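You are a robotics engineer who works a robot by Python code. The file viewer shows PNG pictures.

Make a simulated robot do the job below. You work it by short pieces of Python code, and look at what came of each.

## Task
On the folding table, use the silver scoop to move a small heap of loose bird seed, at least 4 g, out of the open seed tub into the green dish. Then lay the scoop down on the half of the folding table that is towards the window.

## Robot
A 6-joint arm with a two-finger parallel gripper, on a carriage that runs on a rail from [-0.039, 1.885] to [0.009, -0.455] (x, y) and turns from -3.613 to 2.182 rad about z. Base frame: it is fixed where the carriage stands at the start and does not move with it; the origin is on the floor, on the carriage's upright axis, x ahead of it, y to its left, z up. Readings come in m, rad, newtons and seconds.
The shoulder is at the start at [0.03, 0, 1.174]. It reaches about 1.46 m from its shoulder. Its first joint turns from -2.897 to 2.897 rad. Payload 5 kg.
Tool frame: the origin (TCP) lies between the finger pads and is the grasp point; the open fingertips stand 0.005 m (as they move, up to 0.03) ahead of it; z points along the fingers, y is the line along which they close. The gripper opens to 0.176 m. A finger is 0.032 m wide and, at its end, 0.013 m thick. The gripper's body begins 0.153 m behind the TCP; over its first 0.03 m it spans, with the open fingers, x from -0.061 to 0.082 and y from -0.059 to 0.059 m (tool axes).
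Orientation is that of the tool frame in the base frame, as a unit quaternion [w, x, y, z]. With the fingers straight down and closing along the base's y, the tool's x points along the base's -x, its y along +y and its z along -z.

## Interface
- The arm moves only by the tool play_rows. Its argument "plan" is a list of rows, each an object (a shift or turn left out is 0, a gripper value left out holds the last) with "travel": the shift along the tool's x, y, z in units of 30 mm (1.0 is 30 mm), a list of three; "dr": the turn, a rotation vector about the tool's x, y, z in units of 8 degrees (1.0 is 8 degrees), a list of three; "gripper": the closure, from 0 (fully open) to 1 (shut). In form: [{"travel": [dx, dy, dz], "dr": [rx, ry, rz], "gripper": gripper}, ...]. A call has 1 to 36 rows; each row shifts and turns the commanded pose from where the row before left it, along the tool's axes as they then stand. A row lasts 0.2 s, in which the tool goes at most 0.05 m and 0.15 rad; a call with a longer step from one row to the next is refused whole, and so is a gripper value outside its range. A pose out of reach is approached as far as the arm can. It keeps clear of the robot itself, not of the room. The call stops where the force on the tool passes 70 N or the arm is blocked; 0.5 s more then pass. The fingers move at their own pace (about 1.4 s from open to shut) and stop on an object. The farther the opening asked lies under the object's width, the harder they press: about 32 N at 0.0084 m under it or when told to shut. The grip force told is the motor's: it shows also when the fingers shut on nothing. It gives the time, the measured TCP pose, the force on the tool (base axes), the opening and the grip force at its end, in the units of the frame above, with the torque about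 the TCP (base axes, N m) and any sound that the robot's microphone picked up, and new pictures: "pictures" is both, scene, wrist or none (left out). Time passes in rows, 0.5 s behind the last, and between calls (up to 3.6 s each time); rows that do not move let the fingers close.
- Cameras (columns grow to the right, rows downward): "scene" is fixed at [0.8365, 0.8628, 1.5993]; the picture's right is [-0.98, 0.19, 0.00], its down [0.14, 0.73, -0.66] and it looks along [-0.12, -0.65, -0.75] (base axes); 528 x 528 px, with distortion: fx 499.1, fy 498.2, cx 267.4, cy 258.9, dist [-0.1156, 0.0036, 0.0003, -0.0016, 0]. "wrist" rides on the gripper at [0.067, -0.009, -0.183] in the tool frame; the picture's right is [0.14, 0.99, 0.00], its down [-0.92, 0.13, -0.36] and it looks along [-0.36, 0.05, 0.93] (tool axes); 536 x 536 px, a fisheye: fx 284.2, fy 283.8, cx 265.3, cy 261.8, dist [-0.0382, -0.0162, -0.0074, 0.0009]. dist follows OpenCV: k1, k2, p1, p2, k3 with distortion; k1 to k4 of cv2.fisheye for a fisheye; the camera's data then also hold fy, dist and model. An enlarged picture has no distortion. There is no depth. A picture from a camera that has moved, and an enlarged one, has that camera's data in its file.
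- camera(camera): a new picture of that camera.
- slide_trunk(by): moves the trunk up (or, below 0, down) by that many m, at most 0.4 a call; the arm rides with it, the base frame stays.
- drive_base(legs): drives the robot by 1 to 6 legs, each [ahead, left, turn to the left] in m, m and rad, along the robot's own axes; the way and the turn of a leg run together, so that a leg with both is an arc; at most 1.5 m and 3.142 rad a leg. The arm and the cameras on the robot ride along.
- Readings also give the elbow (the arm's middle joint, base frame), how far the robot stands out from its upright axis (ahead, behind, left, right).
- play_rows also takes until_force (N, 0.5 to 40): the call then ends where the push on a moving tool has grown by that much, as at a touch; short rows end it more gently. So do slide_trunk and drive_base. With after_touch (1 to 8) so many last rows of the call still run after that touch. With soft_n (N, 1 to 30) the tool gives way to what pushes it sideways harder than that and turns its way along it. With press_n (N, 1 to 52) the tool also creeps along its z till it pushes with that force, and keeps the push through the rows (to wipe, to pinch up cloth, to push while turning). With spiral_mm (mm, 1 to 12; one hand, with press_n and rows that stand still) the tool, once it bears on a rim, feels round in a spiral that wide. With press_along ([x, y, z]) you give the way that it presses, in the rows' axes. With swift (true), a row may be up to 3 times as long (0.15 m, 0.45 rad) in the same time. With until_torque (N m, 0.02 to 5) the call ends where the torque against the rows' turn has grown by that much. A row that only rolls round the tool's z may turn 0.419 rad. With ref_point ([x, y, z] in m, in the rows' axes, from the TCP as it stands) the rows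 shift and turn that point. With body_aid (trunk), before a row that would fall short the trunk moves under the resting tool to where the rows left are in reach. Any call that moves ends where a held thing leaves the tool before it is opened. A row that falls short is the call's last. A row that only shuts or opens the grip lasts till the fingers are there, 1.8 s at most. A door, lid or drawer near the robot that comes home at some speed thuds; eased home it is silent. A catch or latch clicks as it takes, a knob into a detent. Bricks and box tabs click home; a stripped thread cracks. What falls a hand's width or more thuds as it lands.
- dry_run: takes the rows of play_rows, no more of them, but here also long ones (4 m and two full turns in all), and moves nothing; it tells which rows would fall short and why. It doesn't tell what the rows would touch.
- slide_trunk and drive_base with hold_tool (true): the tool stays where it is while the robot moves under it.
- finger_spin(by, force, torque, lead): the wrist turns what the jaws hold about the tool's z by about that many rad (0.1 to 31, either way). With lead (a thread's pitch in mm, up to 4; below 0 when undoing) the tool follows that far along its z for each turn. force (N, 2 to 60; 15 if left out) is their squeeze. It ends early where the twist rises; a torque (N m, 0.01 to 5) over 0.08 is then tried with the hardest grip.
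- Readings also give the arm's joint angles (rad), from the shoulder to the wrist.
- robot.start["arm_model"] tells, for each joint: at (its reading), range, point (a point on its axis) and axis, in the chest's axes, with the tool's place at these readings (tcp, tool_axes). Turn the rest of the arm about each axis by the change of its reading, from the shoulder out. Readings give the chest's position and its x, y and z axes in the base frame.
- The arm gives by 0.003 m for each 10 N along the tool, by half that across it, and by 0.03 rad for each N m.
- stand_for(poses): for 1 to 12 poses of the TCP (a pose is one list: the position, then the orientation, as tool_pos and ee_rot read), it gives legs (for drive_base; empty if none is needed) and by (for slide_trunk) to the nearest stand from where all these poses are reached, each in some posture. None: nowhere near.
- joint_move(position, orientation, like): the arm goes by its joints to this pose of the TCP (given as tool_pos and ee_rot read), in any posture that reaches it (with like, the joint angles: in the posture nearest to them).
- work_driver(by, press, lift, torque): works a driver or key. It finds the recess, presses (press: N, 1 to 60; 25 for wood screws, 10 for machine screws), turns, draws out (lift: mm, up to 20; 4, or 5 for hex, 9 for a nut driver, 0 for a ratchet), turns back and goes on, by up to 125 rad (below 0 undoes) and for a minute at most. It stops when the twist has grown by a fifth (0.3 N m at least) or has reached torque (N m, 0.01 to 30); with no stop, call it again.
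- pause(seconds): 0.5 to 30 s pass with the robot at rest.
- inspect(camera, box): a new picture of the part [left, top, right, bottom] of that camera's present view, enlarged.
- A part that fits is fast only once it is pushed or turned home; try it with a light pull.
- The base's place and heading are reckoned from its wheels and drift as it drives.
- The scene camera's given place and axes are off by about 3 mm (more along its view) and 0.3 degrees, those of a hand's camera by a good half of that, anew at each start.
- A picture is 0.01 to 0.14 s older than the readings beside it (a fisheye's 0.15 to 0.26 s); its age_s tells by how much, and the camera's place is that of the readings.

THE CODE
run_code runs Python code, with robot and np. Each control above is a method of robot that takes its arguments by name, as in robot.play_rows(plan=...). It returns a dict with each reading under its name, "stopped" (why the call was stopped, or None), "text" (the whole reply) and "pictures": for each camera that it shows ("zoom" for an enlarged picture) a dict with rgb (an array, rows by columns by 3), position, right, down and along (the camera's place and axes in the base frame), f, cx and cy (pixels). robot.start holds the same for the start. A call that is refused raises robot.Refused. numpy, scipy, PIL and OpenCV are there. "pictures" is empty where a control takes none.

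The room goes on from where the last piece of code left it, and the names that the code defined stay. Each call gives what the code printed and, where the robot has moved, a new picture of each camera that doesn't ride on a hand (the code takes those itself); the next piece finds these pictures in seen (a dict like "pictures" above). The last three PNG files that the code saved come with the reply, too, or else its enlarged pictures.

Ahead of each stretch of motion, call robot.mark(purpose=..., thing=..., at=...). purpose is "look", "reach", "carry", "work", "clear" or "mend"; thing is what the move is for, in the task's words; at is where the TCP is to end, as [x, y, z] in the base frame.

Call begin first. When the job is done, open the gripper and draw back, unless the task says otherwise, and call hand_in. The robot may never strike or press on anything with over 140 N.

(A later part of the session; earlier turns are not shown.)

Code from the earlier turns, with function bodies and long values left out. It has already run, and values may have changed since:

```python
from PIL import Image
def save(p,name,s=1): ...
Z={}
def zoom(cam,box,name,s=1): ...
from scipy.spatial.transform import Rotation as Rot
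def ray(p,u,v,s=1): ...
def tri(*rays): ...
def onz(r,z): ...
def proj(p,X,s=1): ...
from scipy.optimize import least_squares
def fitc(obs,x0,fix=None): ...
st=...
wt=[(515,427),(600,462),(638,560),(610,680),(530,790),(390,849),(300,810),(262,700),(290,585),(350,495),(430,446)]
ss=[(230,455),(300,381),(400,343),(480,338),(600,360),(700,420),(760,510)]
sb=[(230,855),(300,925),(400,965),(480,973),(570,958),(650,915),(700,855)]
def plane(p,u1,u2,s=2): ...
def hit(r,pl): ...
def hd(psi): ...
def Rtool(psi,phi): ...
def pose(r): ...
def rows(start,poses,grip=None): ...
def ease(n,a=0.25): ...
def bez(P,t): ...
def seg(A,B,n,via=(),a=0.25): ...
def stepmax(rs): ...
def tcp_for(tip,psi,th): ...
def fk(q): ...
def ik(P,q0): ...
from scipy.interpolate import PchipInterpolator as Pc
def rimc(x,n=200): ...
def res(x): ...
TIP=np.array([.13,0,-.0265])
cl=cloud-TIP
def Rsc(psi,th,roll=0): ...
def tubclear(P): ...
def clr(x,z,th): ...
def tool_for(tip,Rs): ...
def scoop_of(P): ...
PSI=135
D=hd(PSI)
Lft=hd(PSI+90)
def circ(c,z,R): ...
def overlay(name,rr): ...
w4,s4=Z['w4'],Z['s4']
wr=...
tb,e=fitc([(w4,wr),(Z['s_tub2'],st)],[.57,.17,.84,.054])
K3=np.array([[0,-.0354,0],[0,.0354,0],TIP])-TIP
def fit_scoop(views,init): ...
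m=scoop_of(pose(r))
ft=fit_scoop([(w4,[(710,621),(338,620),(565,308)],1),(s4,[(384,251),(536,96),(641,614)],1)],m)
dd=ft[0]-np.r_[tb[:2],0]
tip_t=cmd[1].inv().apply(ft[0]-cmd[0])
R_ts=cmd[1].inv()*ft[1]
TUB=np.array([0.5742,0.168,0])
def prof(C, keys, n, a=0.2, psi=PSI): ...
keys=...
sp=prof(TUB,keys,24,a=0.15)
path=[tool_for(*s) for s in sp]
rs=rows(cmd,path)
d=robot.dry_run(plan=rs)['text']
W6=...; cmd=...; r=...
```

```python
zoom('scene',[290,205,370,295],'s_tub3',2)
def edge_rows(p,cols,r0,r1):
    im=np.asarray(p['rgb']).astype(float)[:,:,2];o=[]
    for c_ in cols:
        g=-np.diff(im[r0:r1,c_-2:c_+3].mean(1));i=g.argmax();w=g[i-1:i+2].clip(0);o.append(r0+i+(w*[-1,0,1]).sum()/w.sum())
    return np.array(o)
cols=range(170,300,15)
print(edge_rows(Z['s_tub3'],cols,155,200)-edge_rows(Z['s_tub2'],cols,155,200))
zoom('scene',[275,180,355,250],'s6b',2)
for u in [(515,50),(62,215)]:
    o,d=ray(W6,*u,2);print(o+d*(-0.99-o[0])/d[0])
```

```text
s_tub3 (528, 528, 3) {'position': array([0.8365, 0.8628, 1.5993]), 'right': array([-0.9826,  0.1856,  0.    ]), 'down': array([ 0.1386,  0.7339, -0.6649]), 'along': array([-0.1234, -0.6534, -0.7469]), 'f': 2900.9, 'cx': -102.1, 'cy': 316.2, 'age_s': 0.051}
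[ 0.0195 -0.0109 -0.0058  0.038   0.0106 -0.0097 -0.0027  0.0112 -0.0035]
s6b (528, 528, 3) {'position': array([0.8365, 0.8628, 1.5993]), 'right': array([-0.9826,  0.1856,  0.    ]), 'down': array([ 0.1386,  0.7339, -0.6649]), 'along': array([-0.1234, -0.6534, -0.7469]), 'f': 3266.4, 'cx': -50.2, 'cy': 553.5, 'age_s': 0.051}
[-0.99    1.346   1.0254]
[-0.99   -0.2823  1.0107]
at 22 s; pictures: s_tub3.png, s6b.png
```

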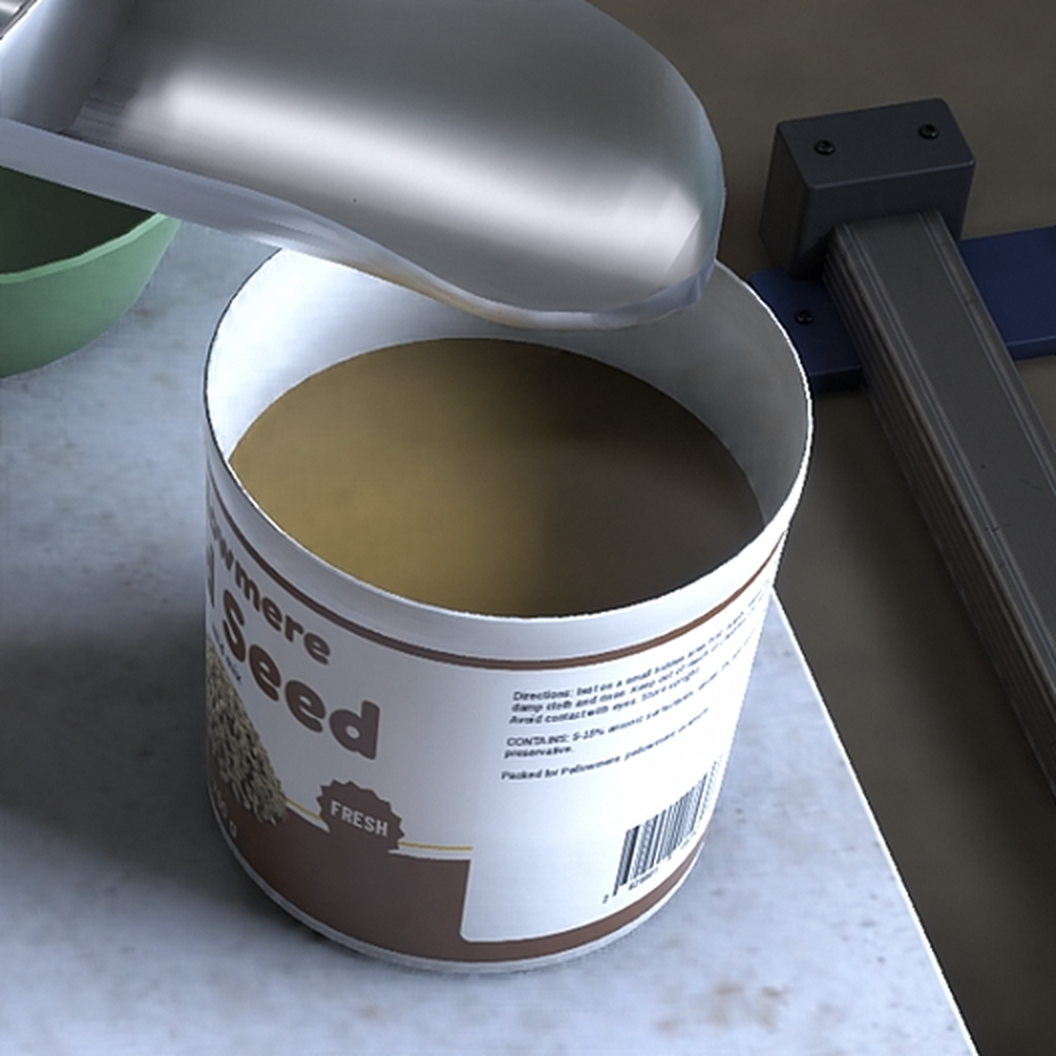

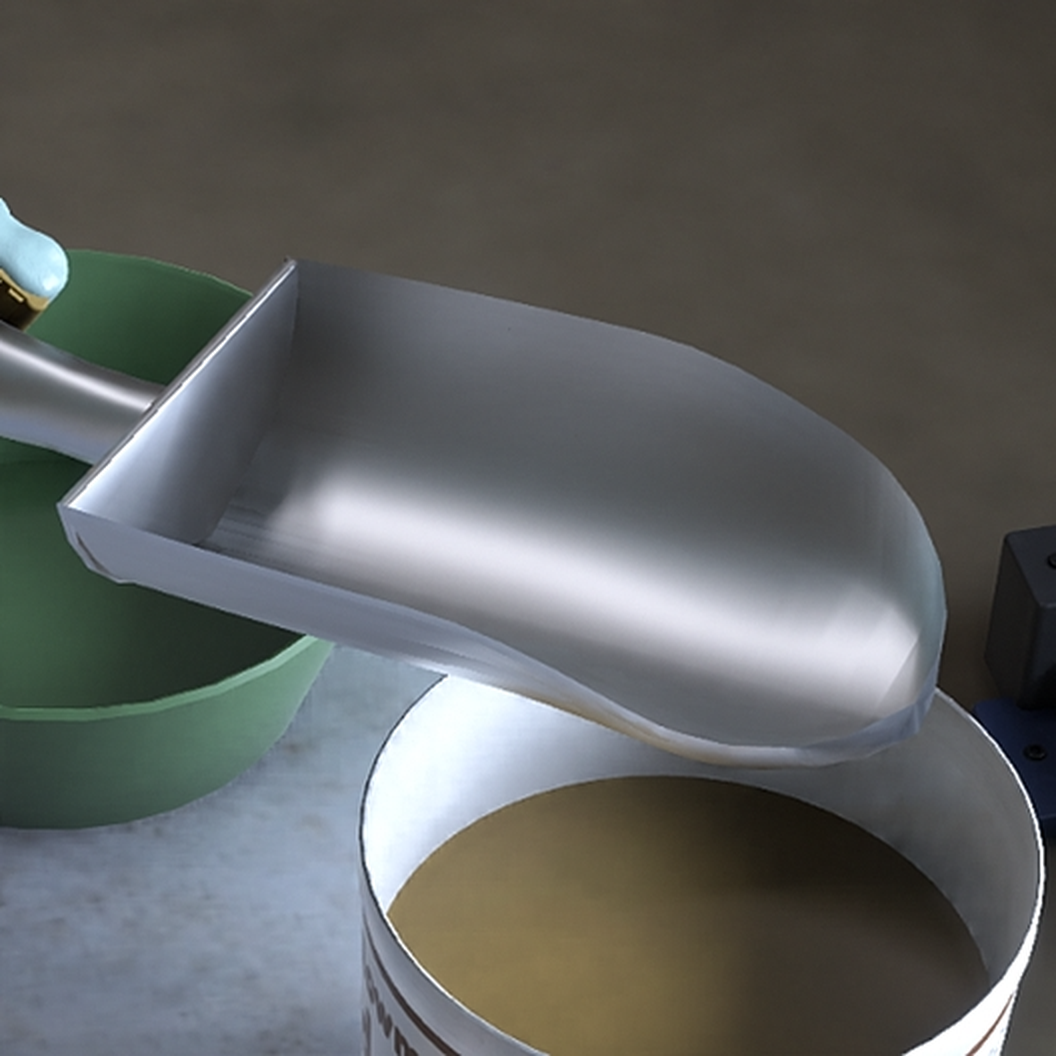

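```python
from scipy.ndimage import map_coordinates, gaussian_filter1d
def level(p,angs,C=TUB,z0=0.795,z1=0.815):
    im=np.asarray(p['rgb']).astype(float);o=[]
    zs=np.arange(z0,z1,0.0001)
    for an in angs:
        pr=0
        for da in np.linspace(-3,3,9):
            R=0.0516+(zs-0.805)*0.045;t=np.radians(an+da)
            uv=proj(p,np.stack([C[0]+R*np.cos(t),C[1]+R*np.sin(t),zs],1))
            pr=pr+map_coordinates(im[:,:,2],[uv[:,1],uv[:,0]],order=1)
        g=gaussian_filter1d(pr,5,order=1);o.append(round(zs[g.argmax()]*1000,1))
    return np.array(o)
angs=[180,190,200,210,220,240,260,280,300,310,320]
for n in ['s_tub','s_tub2','s_tub3','s4','s5','s6']: print(n,level(Z[n],angs))
im=np.asarray(Z['s5']['rgb']).astype(float)[240:420,200:430];Image.fromarray((255*(im/255)**0.55).astype(np.uint8)).resize((1150,900),Image.LANCZOS).save('t1.png')
im=np.asarray(Z['w5']['rgb']).astype(float)[40:330,130:420];Image.fromarray((255*(im/255)**0.55).astype(np.uint8)).resize((1015,1015),Image.LANCZOS).save('t2.png')
```

```text
s_tub [805.2 805.1 805.2 805.2 805.3 805.2 805.2 805.1 805.  804.9 804.8]
s_tub2 [805.3 805.3 805.3 805.3 805.3 805.2 805.1 805.1 804.9 804.8 804.5]
s_tub3 [805.3 805.3 805.3 805.3 805.3 805.2 805.1 805.1 804.9 804.8 804.5]
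s4 [805.2 805.2 805.3 805.3 805.3 805.3 799.2 805.1 805.  804.9 804.8]
s5 [811.  805.2 805.4 810.2 799.  811.1 795.  806.9 809.  804.9 804.9]
s6 [805.2 805.3 805.3 805.3 805.3 805.3 805.3 805.1 805.  804.9 804.7]
at 22 s; pictures: t1.png, t2.png
```

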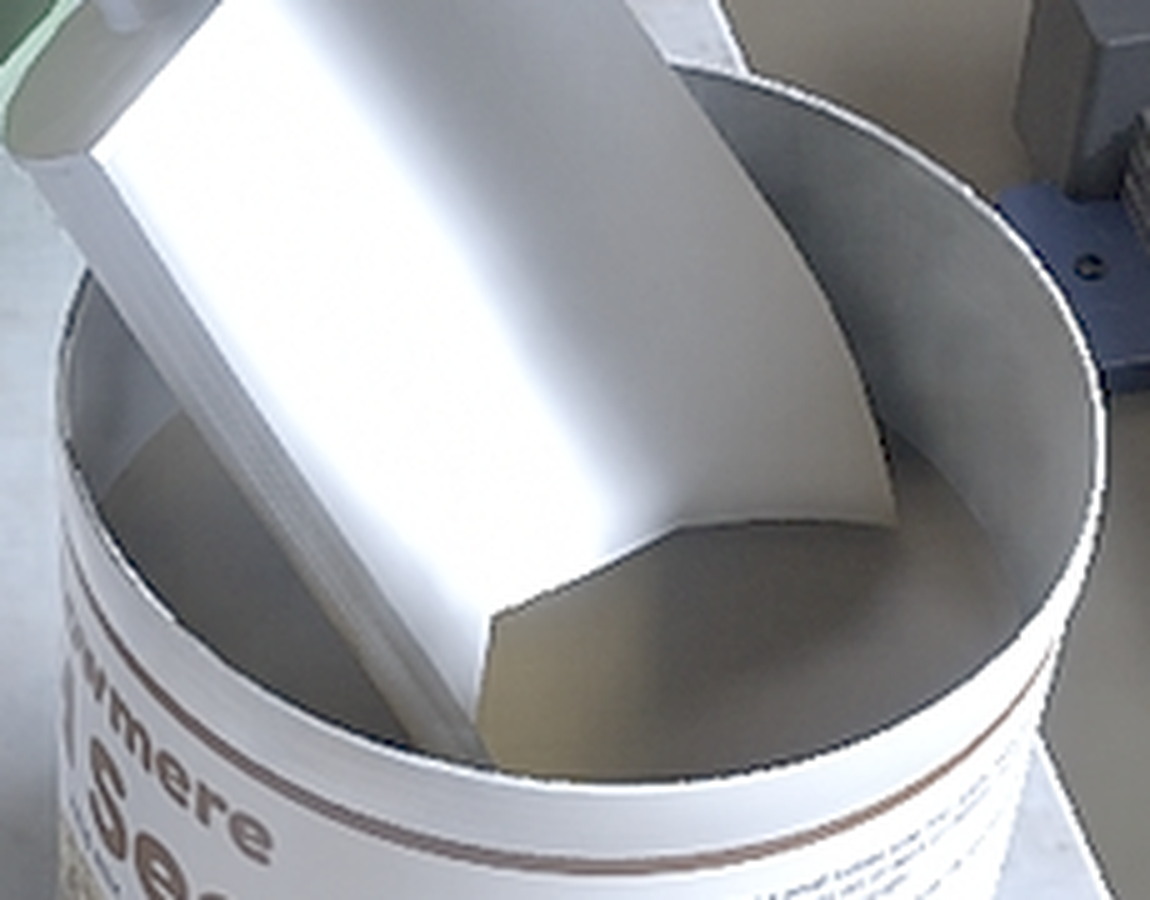

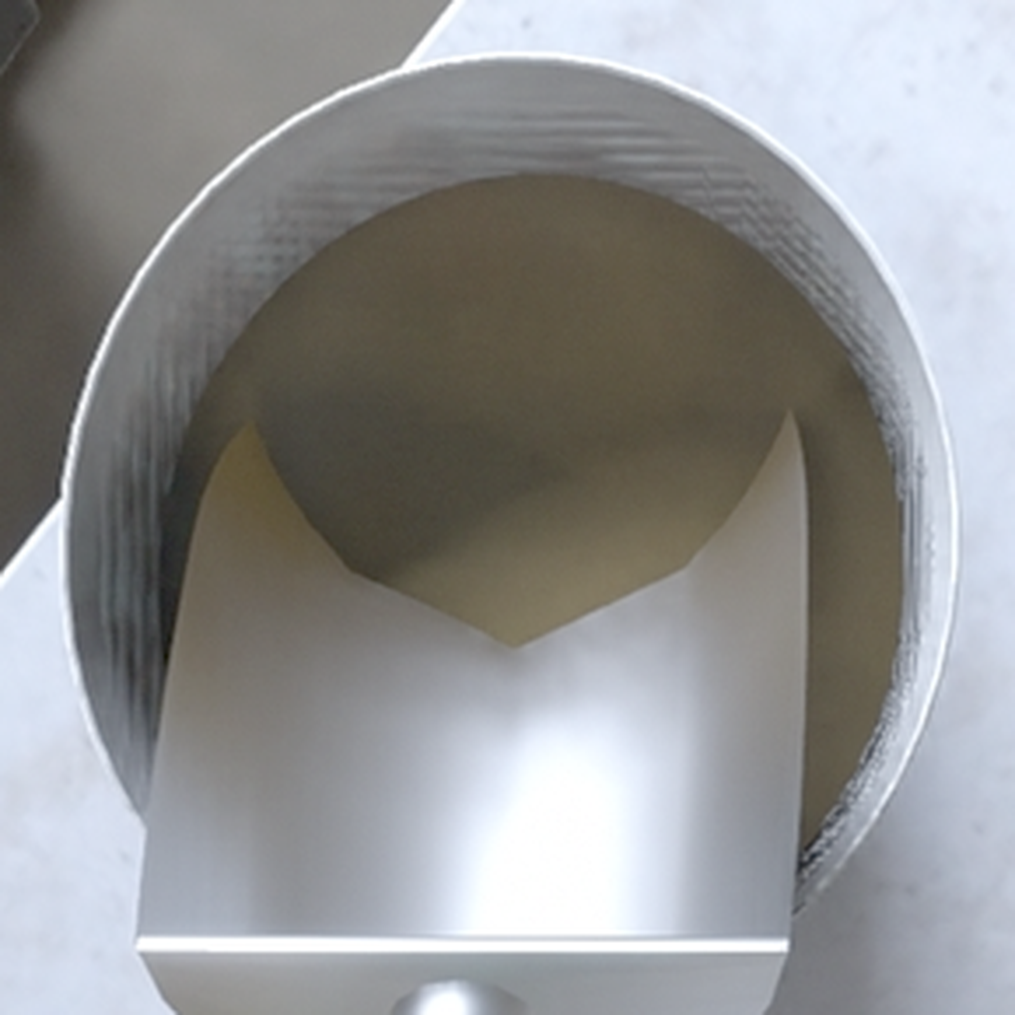

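```python
def go(sp,purpose,thing,**kw):
    global cmd,r
    path=[tool_for(*s) for s in sp];rs=rows(cmd,path);d=robot.dry_run(plan=rs)['text'];print(stepmax(rs),d)
    assert d.startswith('every')
    robot.mark(purpose=purpose,thing=thing,at=path[-1][0].tolist())
    r=robot.play_rows(plan=rs,**kw);cmd=path[-1] if not r['stopped'] else pose(r)
    print('t',r['time_s'],'stopped',r['stopped'],'F',r['wrist_force'],'T',r['torque'],'tip err',scoop_of(pose(r))[0]-sp[-1][0],[l for l in r['text'].split('\n') if 'sound' in l or 'heard' in l])
def clears(sp): print([round(float(tubclear(s[1].apply(cl)+s[0]-TUB)*1000),1) for s in sp])
sp=prof(TUB,[(.035,0,.892,-12),(.022,0,.86,20),(.008,0,.83,46),(.004,0,.806,54)],13,a=0.2);clears(sp)
sp2=prof(TUB,[(.004,0,.806,54),(.016,0,.776,54),(.031,0,.7505,53)],10,a=0.15);clears(sp2)
go(sp,'mend','bird seed in the tub')
go(sp2,'work','bird seed in the tub',until_force=4)
zoom('wrist',[170,90,370,290],'w7',2);overlay('w7',r)
zoom('scene',[290,205,370,295],'s7',2);overlay('s7',r)
print(level(Z['s7'],angs))
```

```text
[24.5, 27.5, 31.3, 34.0, 35.4, 35.0, 32.2, 28.5, 25.3, 22.1, 19.1, 17.9, 17.5]
[17.2, 15.7, 13.9, 12.2, 10.8, 9.5, 8.2, 7.0, 5.9, 5.3]
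(np.float64(0.0173674688512302), np.float64(0.12706041074204724)) every row is in reach
t 24.5 stopped None F [-0.4, 0.5, -1.7] T [-0.04, -0.05, -0.02] tip err [-0.0003 -0.0002  0.0004] []
(np.float64(0.007300973020477807), np.float64(0.005628296588160393)) every row is in reach
t 27.5 stopped None F [-0.2, 0.7, -1.2] T [-0.05, -0.02, -0.01] tip err [ 0.001  -0.0001  0.0003] []
w7 (536, 536, 3) {'position': array([0.5802, 0.2019, 1.1056]), 'right': array([ 0.7169,  0.6861, -0.1238]), 'down': array([ 0.6621, -0.6144,  0.4291]), 'along': array([ 0.2183, -0.3896, -0.8947]), 'f': 609.9, 'cx': 253.4, 'cy': 467.6, 'age_s': 0.229}
s7 (528, 528, 3) {'position': array([0.8365, 0.8628, 1.5993]), 'right': array([-0.9826,  0.1856,  0.    ]), 'down': array([ 0.1386,  0.7339, -0.6649]), 'along': array([-0.1234, -0.6534, -0.7469]), 'f': 2900.9, 'cx': -102.1, 'cy': 316.2, 'age_s': 0.05}
[813.2 805.4 805.4 805.4 814.  799.4 814.9 812.4 814.1 804.6 804.6]
at 28 s; pictures: scene, w7.png, s7.png
```

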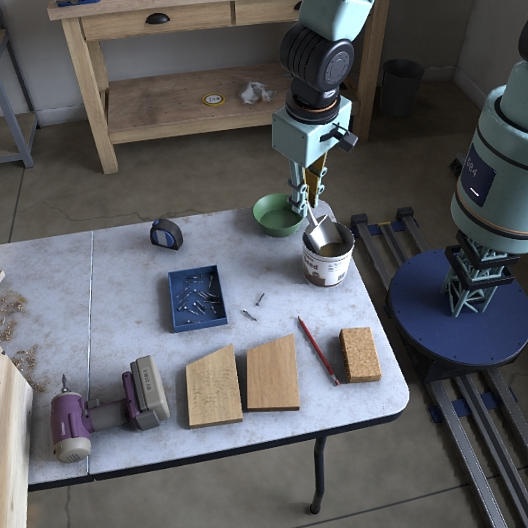

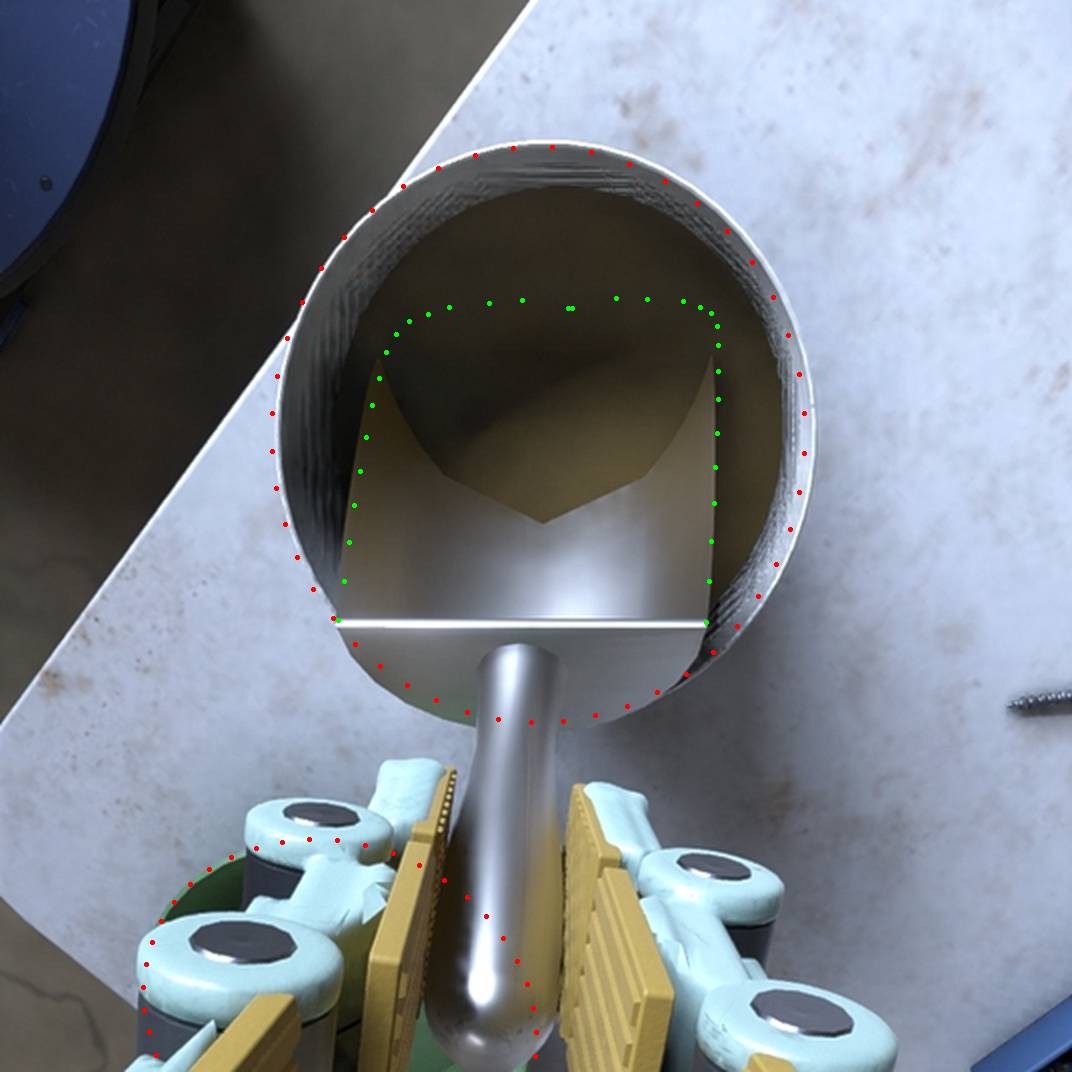

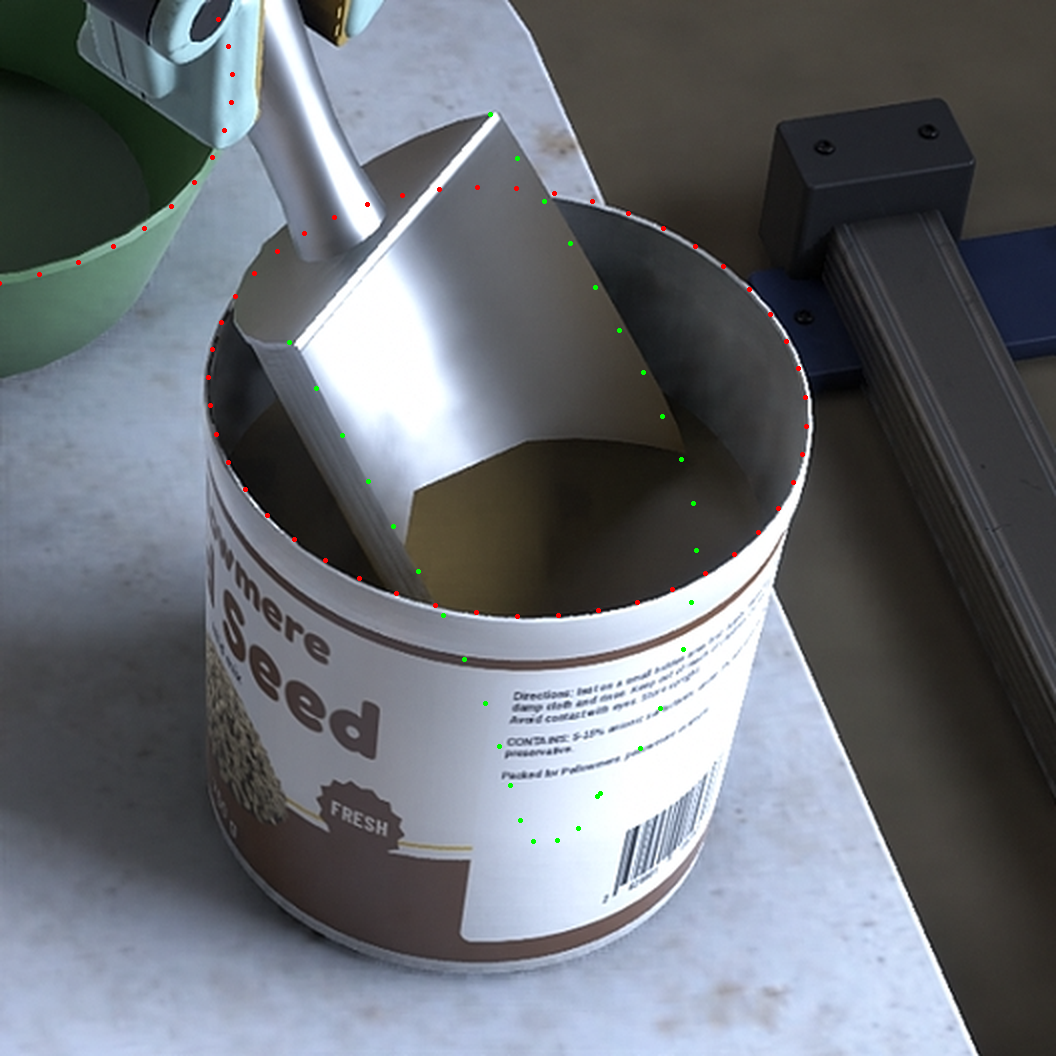

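```python
def rel(P): d=P-TUB;return np.array([d@D,d@Lft,d[2]])
for nm,us in [('s7',[(415,491),(527,441),(684,452)]),('w7',[(544,523),(443,473),(643,478),(378,357),(712,355)]),('s5',[(597,726),(755,688)]),('w5',[(553,450),(408,322),(712,315)])]:
    print(nm,[rel(onz(ray(Z[nm],*u,2),0.805)) for u in us])
t,Rs=scoop_of(cmd);k0=t+Rs.apply([0,0,-0.0065]);f=Rs.apply([1,0,0]);print('pred keel',rel(k0+f*(0.805-k0[2])/f[2]))
print('tub in w7',rel(fitc([(Z['w7'],[(277,420),(300,300),(380,195),(470,151),(550,140),(650,160),(740,220),(800,320),(816,420),(795,540),(740,635),(690,680),(300,545)])],[.57,.17,.8427,.054],fix={2:.8427})[0][:3]))
for nm,u,v,k in [('R',(707,624),(297,348),0),('L',(335,623),(497,115),1)]:
    X,e=tri(ray(Z['w7'],*u,2),ray(Z['s7'],*v,2));print(nm,rel(X),e,rel(t+Rs.apply(K3[k])))
t6,Rs6=TUB+.035*D+[0,0,.892],Rsc(PSI,-12)
for nm,u,v,k in [('R',(710,618),(320,435),0),('L',(337,618),(464,286),1),('tip',(567,311),(849,553),2)]:
    X,e=tri(ray(Z['w6'],*u,2),ray(Z['s6'],*v,2));print(nm,rel(X),e,rel(t6+Rs6.apply(K3[k])))
for th in (50,45,40,35,30,27,24,20):
    best=None
    for z in np.arange(0.83,0.745,-0.0005):
        xs=[x for x in np.arange(0.02,0.052,0.0005) if clr(x,z,th)>=0.002]
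        if not xs: break
        best=(round(z,4),round(min(xs),4),round(max(xs),4))
    print(th,np.array(best))
```

```text
s7 [array([-0.017 ,  0.0021,  0.805 ]), array([-0.0061,  0.0252,  0.805 ]), array([0.0198, 0.0394, 0.805 ])]
w7 [array([-0.0163,  0.0014,  0.805 ]), array([-0.005,  0.025,  0.805]), array([-0.0066, -0.0216,  0.805 ]), array([0.0199, 0.0389, 0.805 ]), array([ 0.0187, -0.0361,  0.805 ])]
s5 [array([-0.007 ,  0.0003,  0.805 ]), array([0.0216, 0.0368, 0.805 ])]
w5 [array([-0.0065, -0.0001,  0.805 ]), array([0.0224, 0.0351, 0.805 ]), array([ 0.0224, -0.037 ,  0.805 ])]
pred keel [-0.0182 -0.      0.805 ]
tub in w7 [ 0.0008 -0.0016  0.8427]
R [-0.026  -0.0355  0.8701] [0.0009, 0.0009] [-0.0261 -0.0354  0.8703]
L [-0.0264  0.0364  0.8699] [0.0006, 0.0006] [-0.0261  0.0354  0.8703]
R [-0.0988 -0.0376  0.8939] [0.0011, 0.0011] [-0.0977 -0.0354  0.8909]
L [-0.0995  0.0333  0.8935] [0.0014, 0.0014] [-0.0977  0.0354  0.8909]
tip [0.0335 0.0001 0.8935] [0.0001, 0.0001] [0.035 0.    0.892]
50 [0.748 0.037 0.037]
45 [0.7615 0.0395 0.04  ]
40 [0.774  0.0415 0.042 ]
35 [0.785 0.044 0.044]
30 [0.7955 0.045  0.046 ]
27 [0.801 0.047 0.047]
24 [0.807  0.0475 0.048 ]
20 [0.815  0.0475 0.0485]
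at 28 s; pictures: none, as the robot has not moved
```

```python
stages=[[(.031,0,.7505,53),(.0355,-.001,.752,49),(.039,-.001,.762,45),(.041,-.001,.774,40)],[(.041,-.001,.774,40),(.0435,-.001,.785,35),(.0445,-.001,.791,32)]]
for i,(ks,n) in enumerate(zip(stages,(6,4))):
    sp=prof(TUB,ks,n,a=0.1);clears(sp)
    go(sp,'work','bird seed in the tub',until_force=3)
    zoom('scene',[290,205,370,295],f's8{i}',2);overlay(f's8{i}',r);print(level(Z[f's8{i}'],angs))
    if r['stopped']: break
zoom('wrist',[170,90,370,290],'w8',2);overlay('w8',r)
```

```text
[3.0, 0.6, 1.5, 2.1, 1.8, 1.7]
(np.float64(0.0058418211516165506), np.float64(0.04653174817441773)) every row is in reach
t 33.7 stopped None F [0.6, 0.7, -0.4] T [0.01, 0.0, -0.02] tip err [-0.0006  0.0013  0.0001] []
s80 (528, 528, 3) {'position': array([0.8365, 0.8628, 1.5993]), 'right': array([-0.9826,  0.1856,  0.    ]), 'down': array([ 0.1386,  0.7339, -0.6649]), 'along': array([-0.1234, -0.6534, -0.7469]), 'f': 2900.9, 'cx': -102.1, 'cy': 316.2, 'age_s': 0.044}
[795.8 806.4 807.3 807.9 807.3 800.1 814.9 804.3 803.1 813.8 812.4]
[2.0, 2.0, 1.8, 1.7]
(np.float64(0.004716695699637867), np.float64(0.03914234632918701)) every row is in reach
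t 35.4 stopped stopped in row 4: the force on the tool changed by as much as was asked; the commanded pose now lies on the row's line, as far along as the tool got F [-0.2, 1.7, 0.7] T [-0.03, 0.09, 0.01] tip err [-0.0018  0.0001 -0.0014] []
s81 (528, 528, 3) {'position': array([0.8365, 0.8628, 1.5993]), 'right': array([-0.9826,  0.1856,  0.    ]), 'down': array([ 0.1386,  0.7339, -0.6649]), 'along': array([-0.1234, -0.6534, -0.7469]), 'f': 2900.9, 'cx': -102.1, 'cy': 316.2, 'age_s': 0.04}
[799.4 805.4 796.3 796.3 798.  808.3 814.9 814.4 807.  813.8 814.2]
w8 (536, 536, 3) {'position': array([0.6561, 0.1286, 1.1211]), 'right': array([ 0.6841,  0.719 , -0.1228]), 'down': array([ 0.7292, -0.6776,  0.0952]), 'along': array([-0.0147, -0.1546, -0.9879]), 'f': 609.9, 'cx': 253.4, 'cy': 467.6, 'age_s': 0.234}
at 36 s; pictures: scene, s80.png, s81.png, w8.png
```

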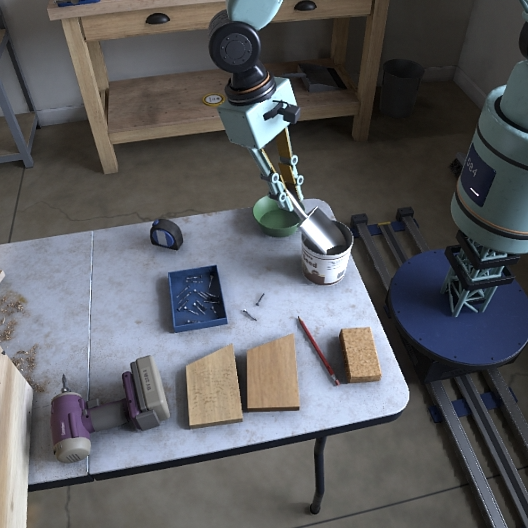

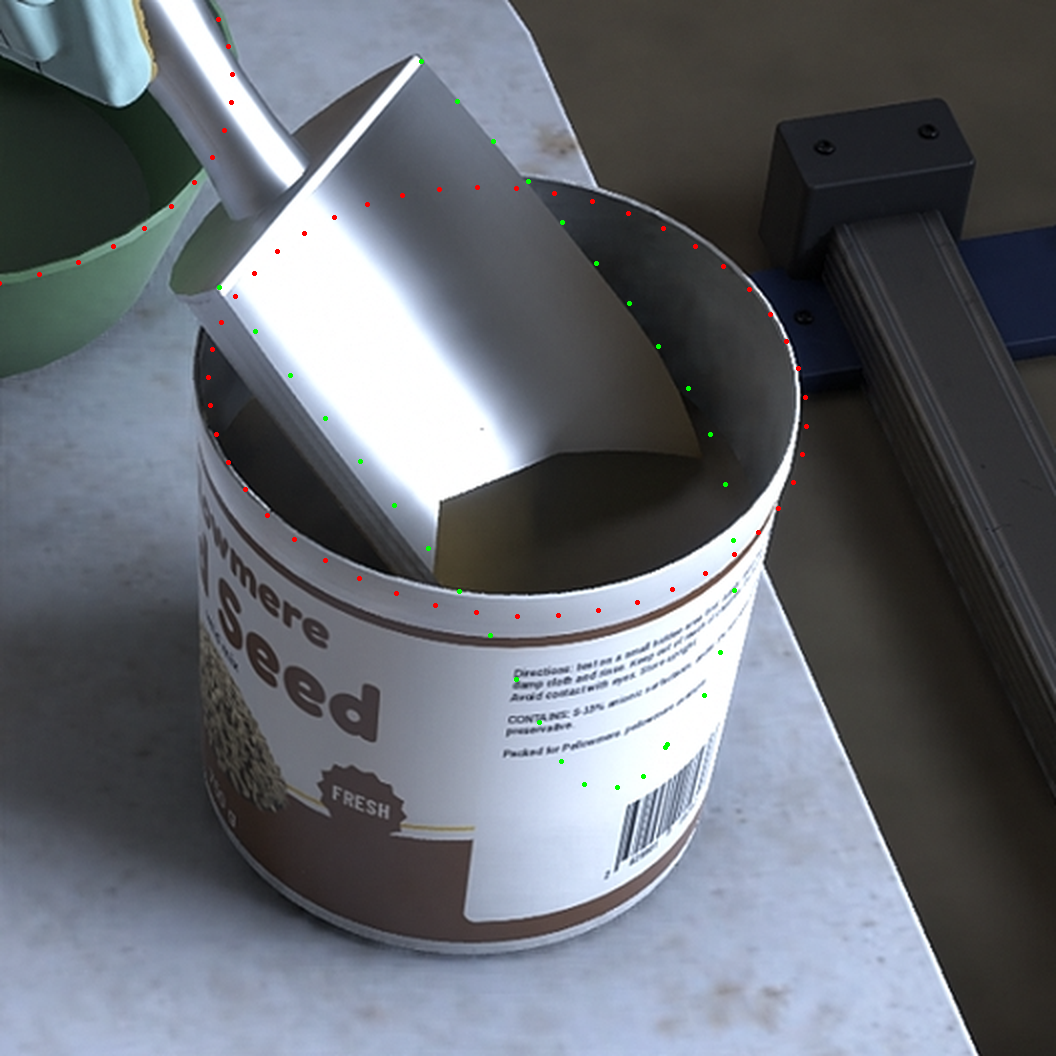

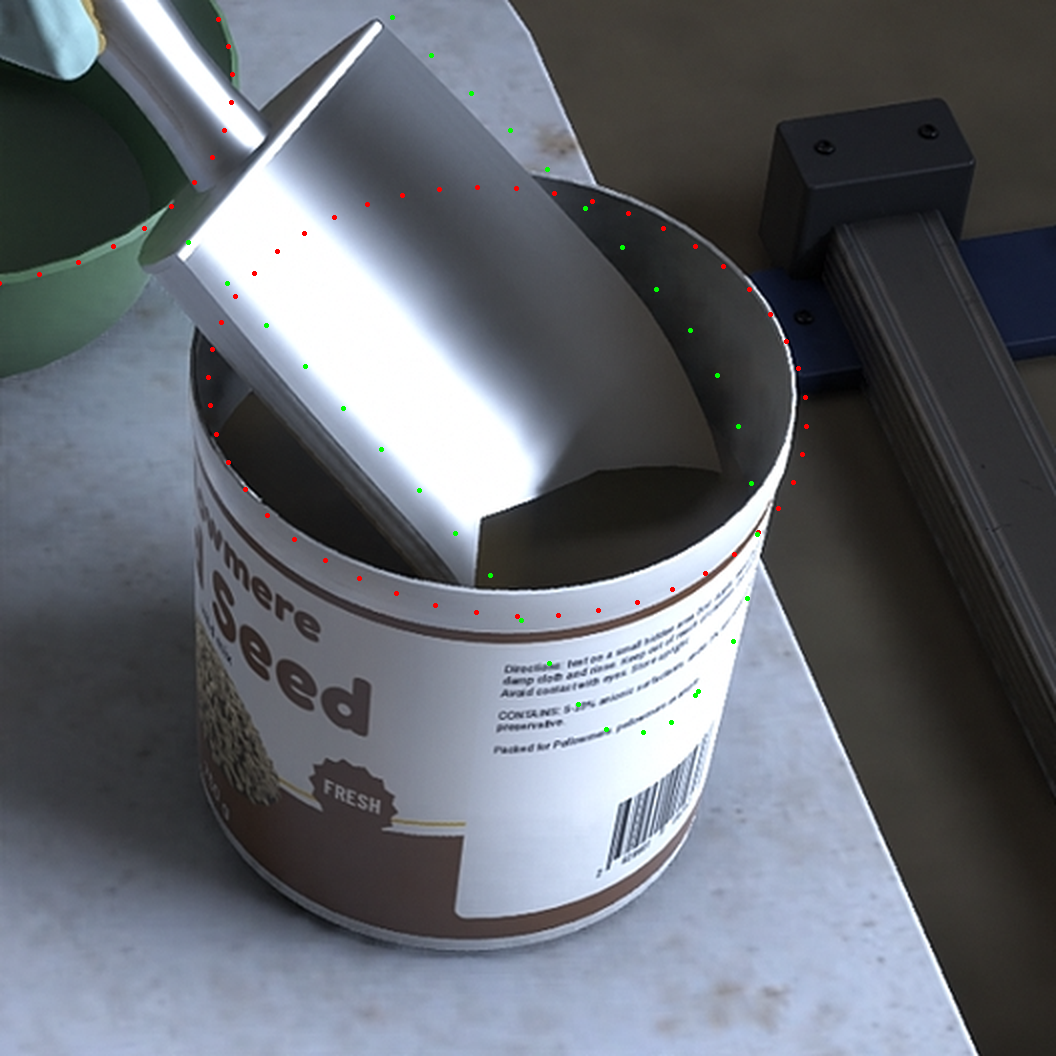

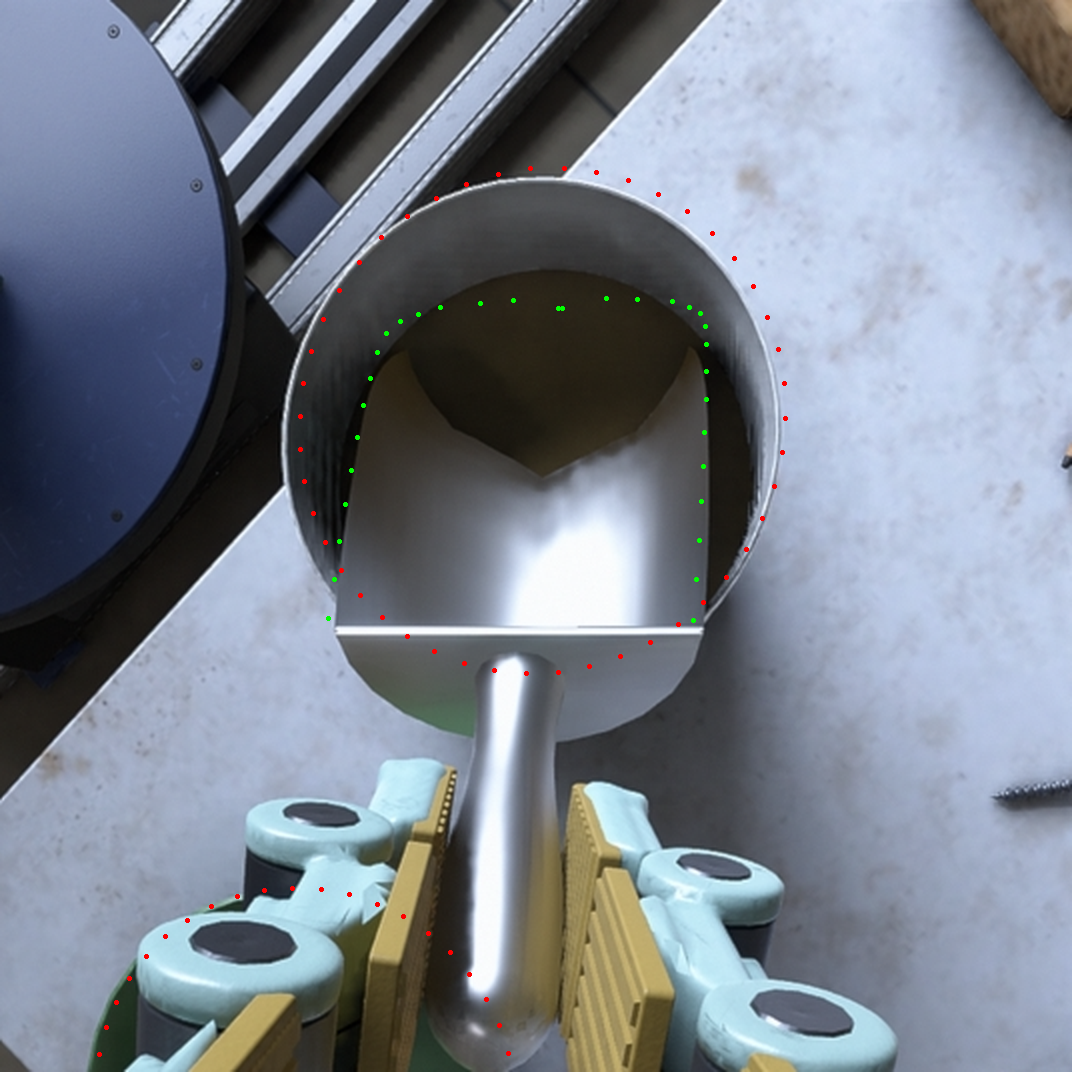

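```python
w8,s8=Z['w8'],Z['s81']
def fit_ring(obs,R,x0):
    def f(x):
        n=np.array([x[3],x[4],1.]);n/=np.linalg.norm(n);o=[]
        for p,pts in obs:
            for u in pts: o.append(np.linalg.norm(hit(ray(p,*u,2),(x[:3],n))-x[:3])-R)
        return np.array(o)
    s=least_squares(f,x0);return s.x,np.abs(s.fun).max()
r_w=[(282,440),(300,340),(350,262),(440,196),(540,177),(640,199),(720,260),(765,340),(780,430),(768,520),(740,580),(708,620),(300,540),(330,592)]
r_s=[(190,360),(205,435),(260,505),(350,558),(440,584),(520,589),(620,578),(700,543),(770,475),(798,395),(780,315),(720,245),(640,199),(560,178)]
x,e=fit_ring([(w8,r_w),(s8,r_s)],.0547,[.575,.165,.843,0,0]);print('rim',x,e,rel(x[:3]))
print('rim before',fit_ring([(w4,wr),(Z['s_tub2'],st)],.0547,[.575,.165,.843,0,0]))
print('bottom now',fitc([(s8,[(215,820),(260,880),(330,922),(400,945),(470,951),(550,938),(630,900),(690,835)])],[.57,.17,.738,.0506],fix={2:.738,3:.0506}))
print('bottom before',fitc([(Z['s_tub2'],sb)],[.57,.17,.738,.0506],fix={2:.738,3:.0506}))
t,Rs=scoop_of(pose(r));print(rel(t),Rs.as_euler('ZYX',degrees=True))
for nm,u,v,k in [('R',(702,630),(180,258),0),('L',(335,630),(379,21),1)]:
    X,e=tri(ray(w8,*u,2),ray(s8,*v,2));print(nm,rel(X),e,rel(t+Rs.apply(K3[k])))
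for u,v in [((543,478),(481,519)),((452,427),(597,471)),((405,350),(721,472))]:
    X,e=tri(ray(w8,*u,2),ray(s8,*v,2));print('waterline',rel(X),e)
for u,v in [((544,523),(415,491)),((443,473),(527,441)),((378,357),(684,452))]:
    X,e=tri(ray(Z['w7'],*u,2),ray(Z['s7'],*v,2));print('waterline before',rel(X),e)
zoom('wrist',[215,115,335,235],'w8b',2)
im=np.asarray(Z['w8b']['rgb']).astype(float);Image.fromarray((255*(im/255)**0.55).astype(np.uint8)).resize((1072,1072),Image.LANCZOS).save('w8b.png')
zoom('scene',[298,212,358,272],'s8b',2)
im=np.asarray(Z['s8b']['rgb']).astype(float);Image.fromarray((255*(im/255)**0.55).astype(np.uint8)).resize((1056,1056),Image.LANCZOS).save('s8b.png')
```

```text
rim [ 0.5759  0.1636  0.8446  0.0314 -0.0314] 0.0012737682970672612 [-0.0043  0.0019  0.8446]
rim before (array([ 0.5742,  0.1679,  0.8428, -0.0051, -0.0064]), np.float64(0.000984283184985564))
bottom now (array([0.5749, 0.1622, 0.738 , 0.0506]), np.float64(0.0008689050395796483))
bottom before (array([0.5747, 0.1678, 0.738 , 0.0506]), np.float64(0.0006382823039621857))
[0.0459 0.0002 0.7896] [134.9979  33.2004  -0.0811]
R [-0.0494 -0.0368  0.8799] [0.0003, 0.0003] [-0.0484 -0.0351  0.883 ]
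L [-0.0505  0.0346  0.8819] [0.0001, 0.0001] [-0.0484  0.0357  0.883 ]
waterline [-0.0021  0.0015  0.8071] [0.0005, 0.0005]
waterline [0.0101 0.0245 0.8075] [0.0009, 0.0009]
waterline [0.0292 0.0371 0.8075] [0.0006, 0.0006]
waterline before [-0.0164  0.0012  0.8062] [0.0002, 0.0002]
waterline before [-0.0053  0.0247  0.8058] [0.0005, 0.0005]
waterline before [0.02   0.0388 0.8056] [0.0001, 0.0001]
w8b (536, 536, 3) {'position': array([0.6561, 0.1286, 1.1211]), 'right': array([ 0.6841,  0.719 , -0.1228]), 'down': array([ 0.7292, -0.6776,  0.0952]), 'along': array([-0.0147, -0.1546, -0.9879]), 'f': 1075.0, 'cx': 224.3, 'cy': 637.9, 'age_s': 0.234}
s8b (528, 528, 3) {'position': array([0.8365, 0.8628, 1.5993]), 'right': array([-0.9826,  0.1856,  0.    ]), 'down': array([ 0.1386,  0.7339, -0.6649]), 'along': array([-0.1234, -0.6534, -0.7469]), 'f': 4353.6, 'cx': -266.8, 'cy': 412.2, 'age_s': 0.039}
at 36 s; pictures: w8b.png, s8b.png
```

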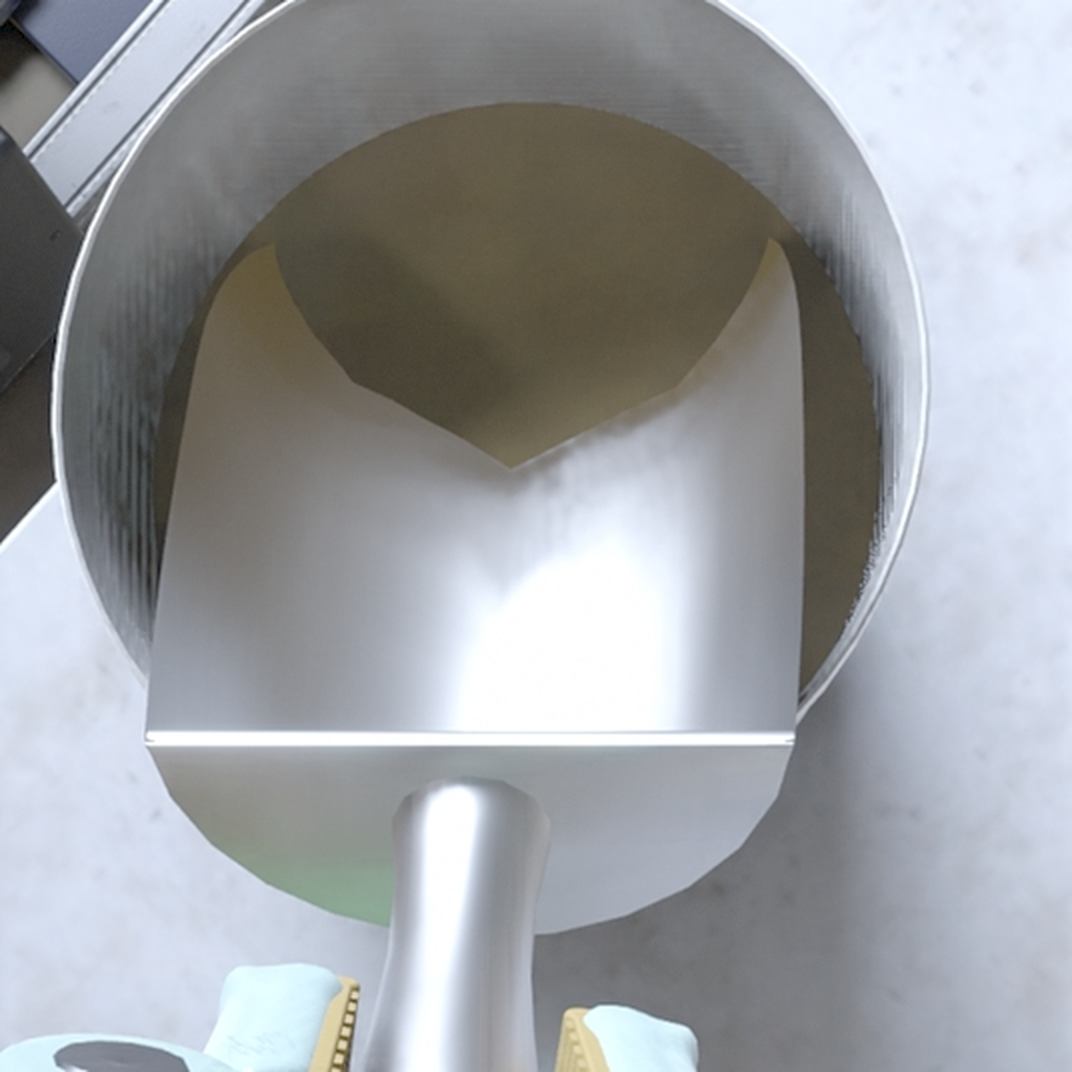

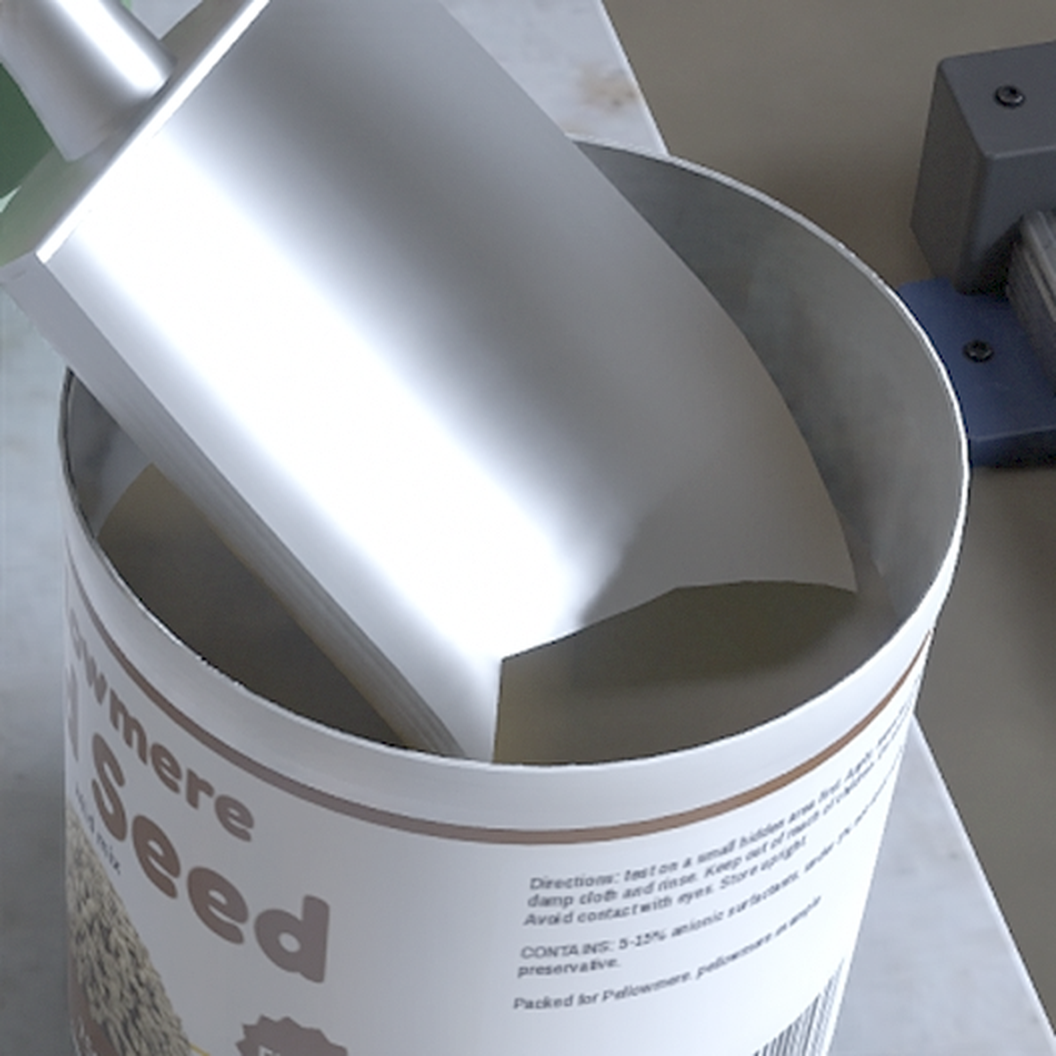

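```python
def refit(wp,uR,uL,sp_=None,vR=None,vL=None,extra=()):
    # scoop turns about the grip point only
    global tip_t,R_ts
    t,Rs=scoop_of(cmd);G=cmd[0]+cmd[1].apply([0,0,0.012])
    def ps(x):
        Q=Rot.from_rotvec(x[3:]);return G+Q.apply(t-G)+x[:3],Q*Rs
    def f(x):
        t2,R2=ps(x);P=R2.apply(K3)+t2
        o=[(proj(wp,P[:2],2)-[uR,uL]).ravel(),x[:3]*4000]
        if sp_ is not None:o.append((proj(sp_,P[:2],2)-[vR,vL]).ravel())
        for fn in extra:o.append(fn(t2,R2))
        return np.concatenate(o)
    s=least_squares(f,np.zeros(6),x_scale=0.01);t2,R2=ps(s.x);print('resid',s.fun.round(1));print('tip',rel(t2),R2.as_euler('ZYX',degrees=True))
    tip_t=cmd[1].inv().apply(t2-cmd[0]);R_ts=cmd[1].inv()*R2
Xk,_=tri(ray(w8,543,478,2),ray(s8,481,519,2))
refit(w8,(702,630),(335,630),s8,(180,258),(379,21),[lambda t,R:(R.inv().apply(Xk-t)[1:]-[0,-0.005])*5000])
t,Rs=scoop_of(cmd);k0=(*rel(t),Rs.as_euler('ZYX',degrees=True)[1])
sp=seg((t,Rs),(TUB+.0415*D+.002*Lft+[0,0,.794],Rsc(PSI,33)),4,a=0.1);clears(sp)
go(sp,'work','bird seed in the tub')
zoom('scene',[290,205,370,295],'s9',2);overlay('s9',r);print(level(Z['s9'],angs))
zoom('wrist',[170,90,370,290],'w9',2);overlay('w9',r)
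```

```text
resid [-5.2  0.4  0.  -0.5  5.2  5.3 -1.  -1.1 -3.3  2.2  1.9  1.1  0.4]
tip [0.0397 0.0021 0.7829] [136.2579  35.9096   1.4583]
[0.8, 2.0, 3.4, 3.7]
(np.float64(0.0021556911243671515), np.float64(0.015406258710737104)) every row is in reach
t 37.0 stopped None F [-0.4, -0.3, -0.4] T [0.01, -0.04, -0.01] tip err [ 0.0026  0.001  -0.0014] []
s9 (528, 528, 3) {'position': array([0.8365, 0.8628, 1.5993]), 'right': array([-0.9826,  0.1856,  0.    ]), 'down': array([ 0.1386,  0.7339, -0.6649]), 'along': array([-0.1234, -0.6534, -0.7469]), 'f': 2900.9, 'cx': -102.1, 'cy': 316.2, 'age_s': 0.03}
[795.7 813.4 797.  802.  806.1 813.1 795.3 795.6 812.5 812.4 813.5]
w9 (536, 536, 3) {'position': array([0.6619, 0.1122, 1.1219]), 'right': array([ 0.688 ,  0.7184, -0.103 ]), 'down': array([ 0.7249, -0.6873,  0.0475]), 'along': array([-0.0367, -0.1074, -0.9935]), 'f': 609.9, 'cx': 253.4, 'cy': 467.6, 'age_s': 0.225}
at 37 s; pictures: scene, s9.png, w9.png
```

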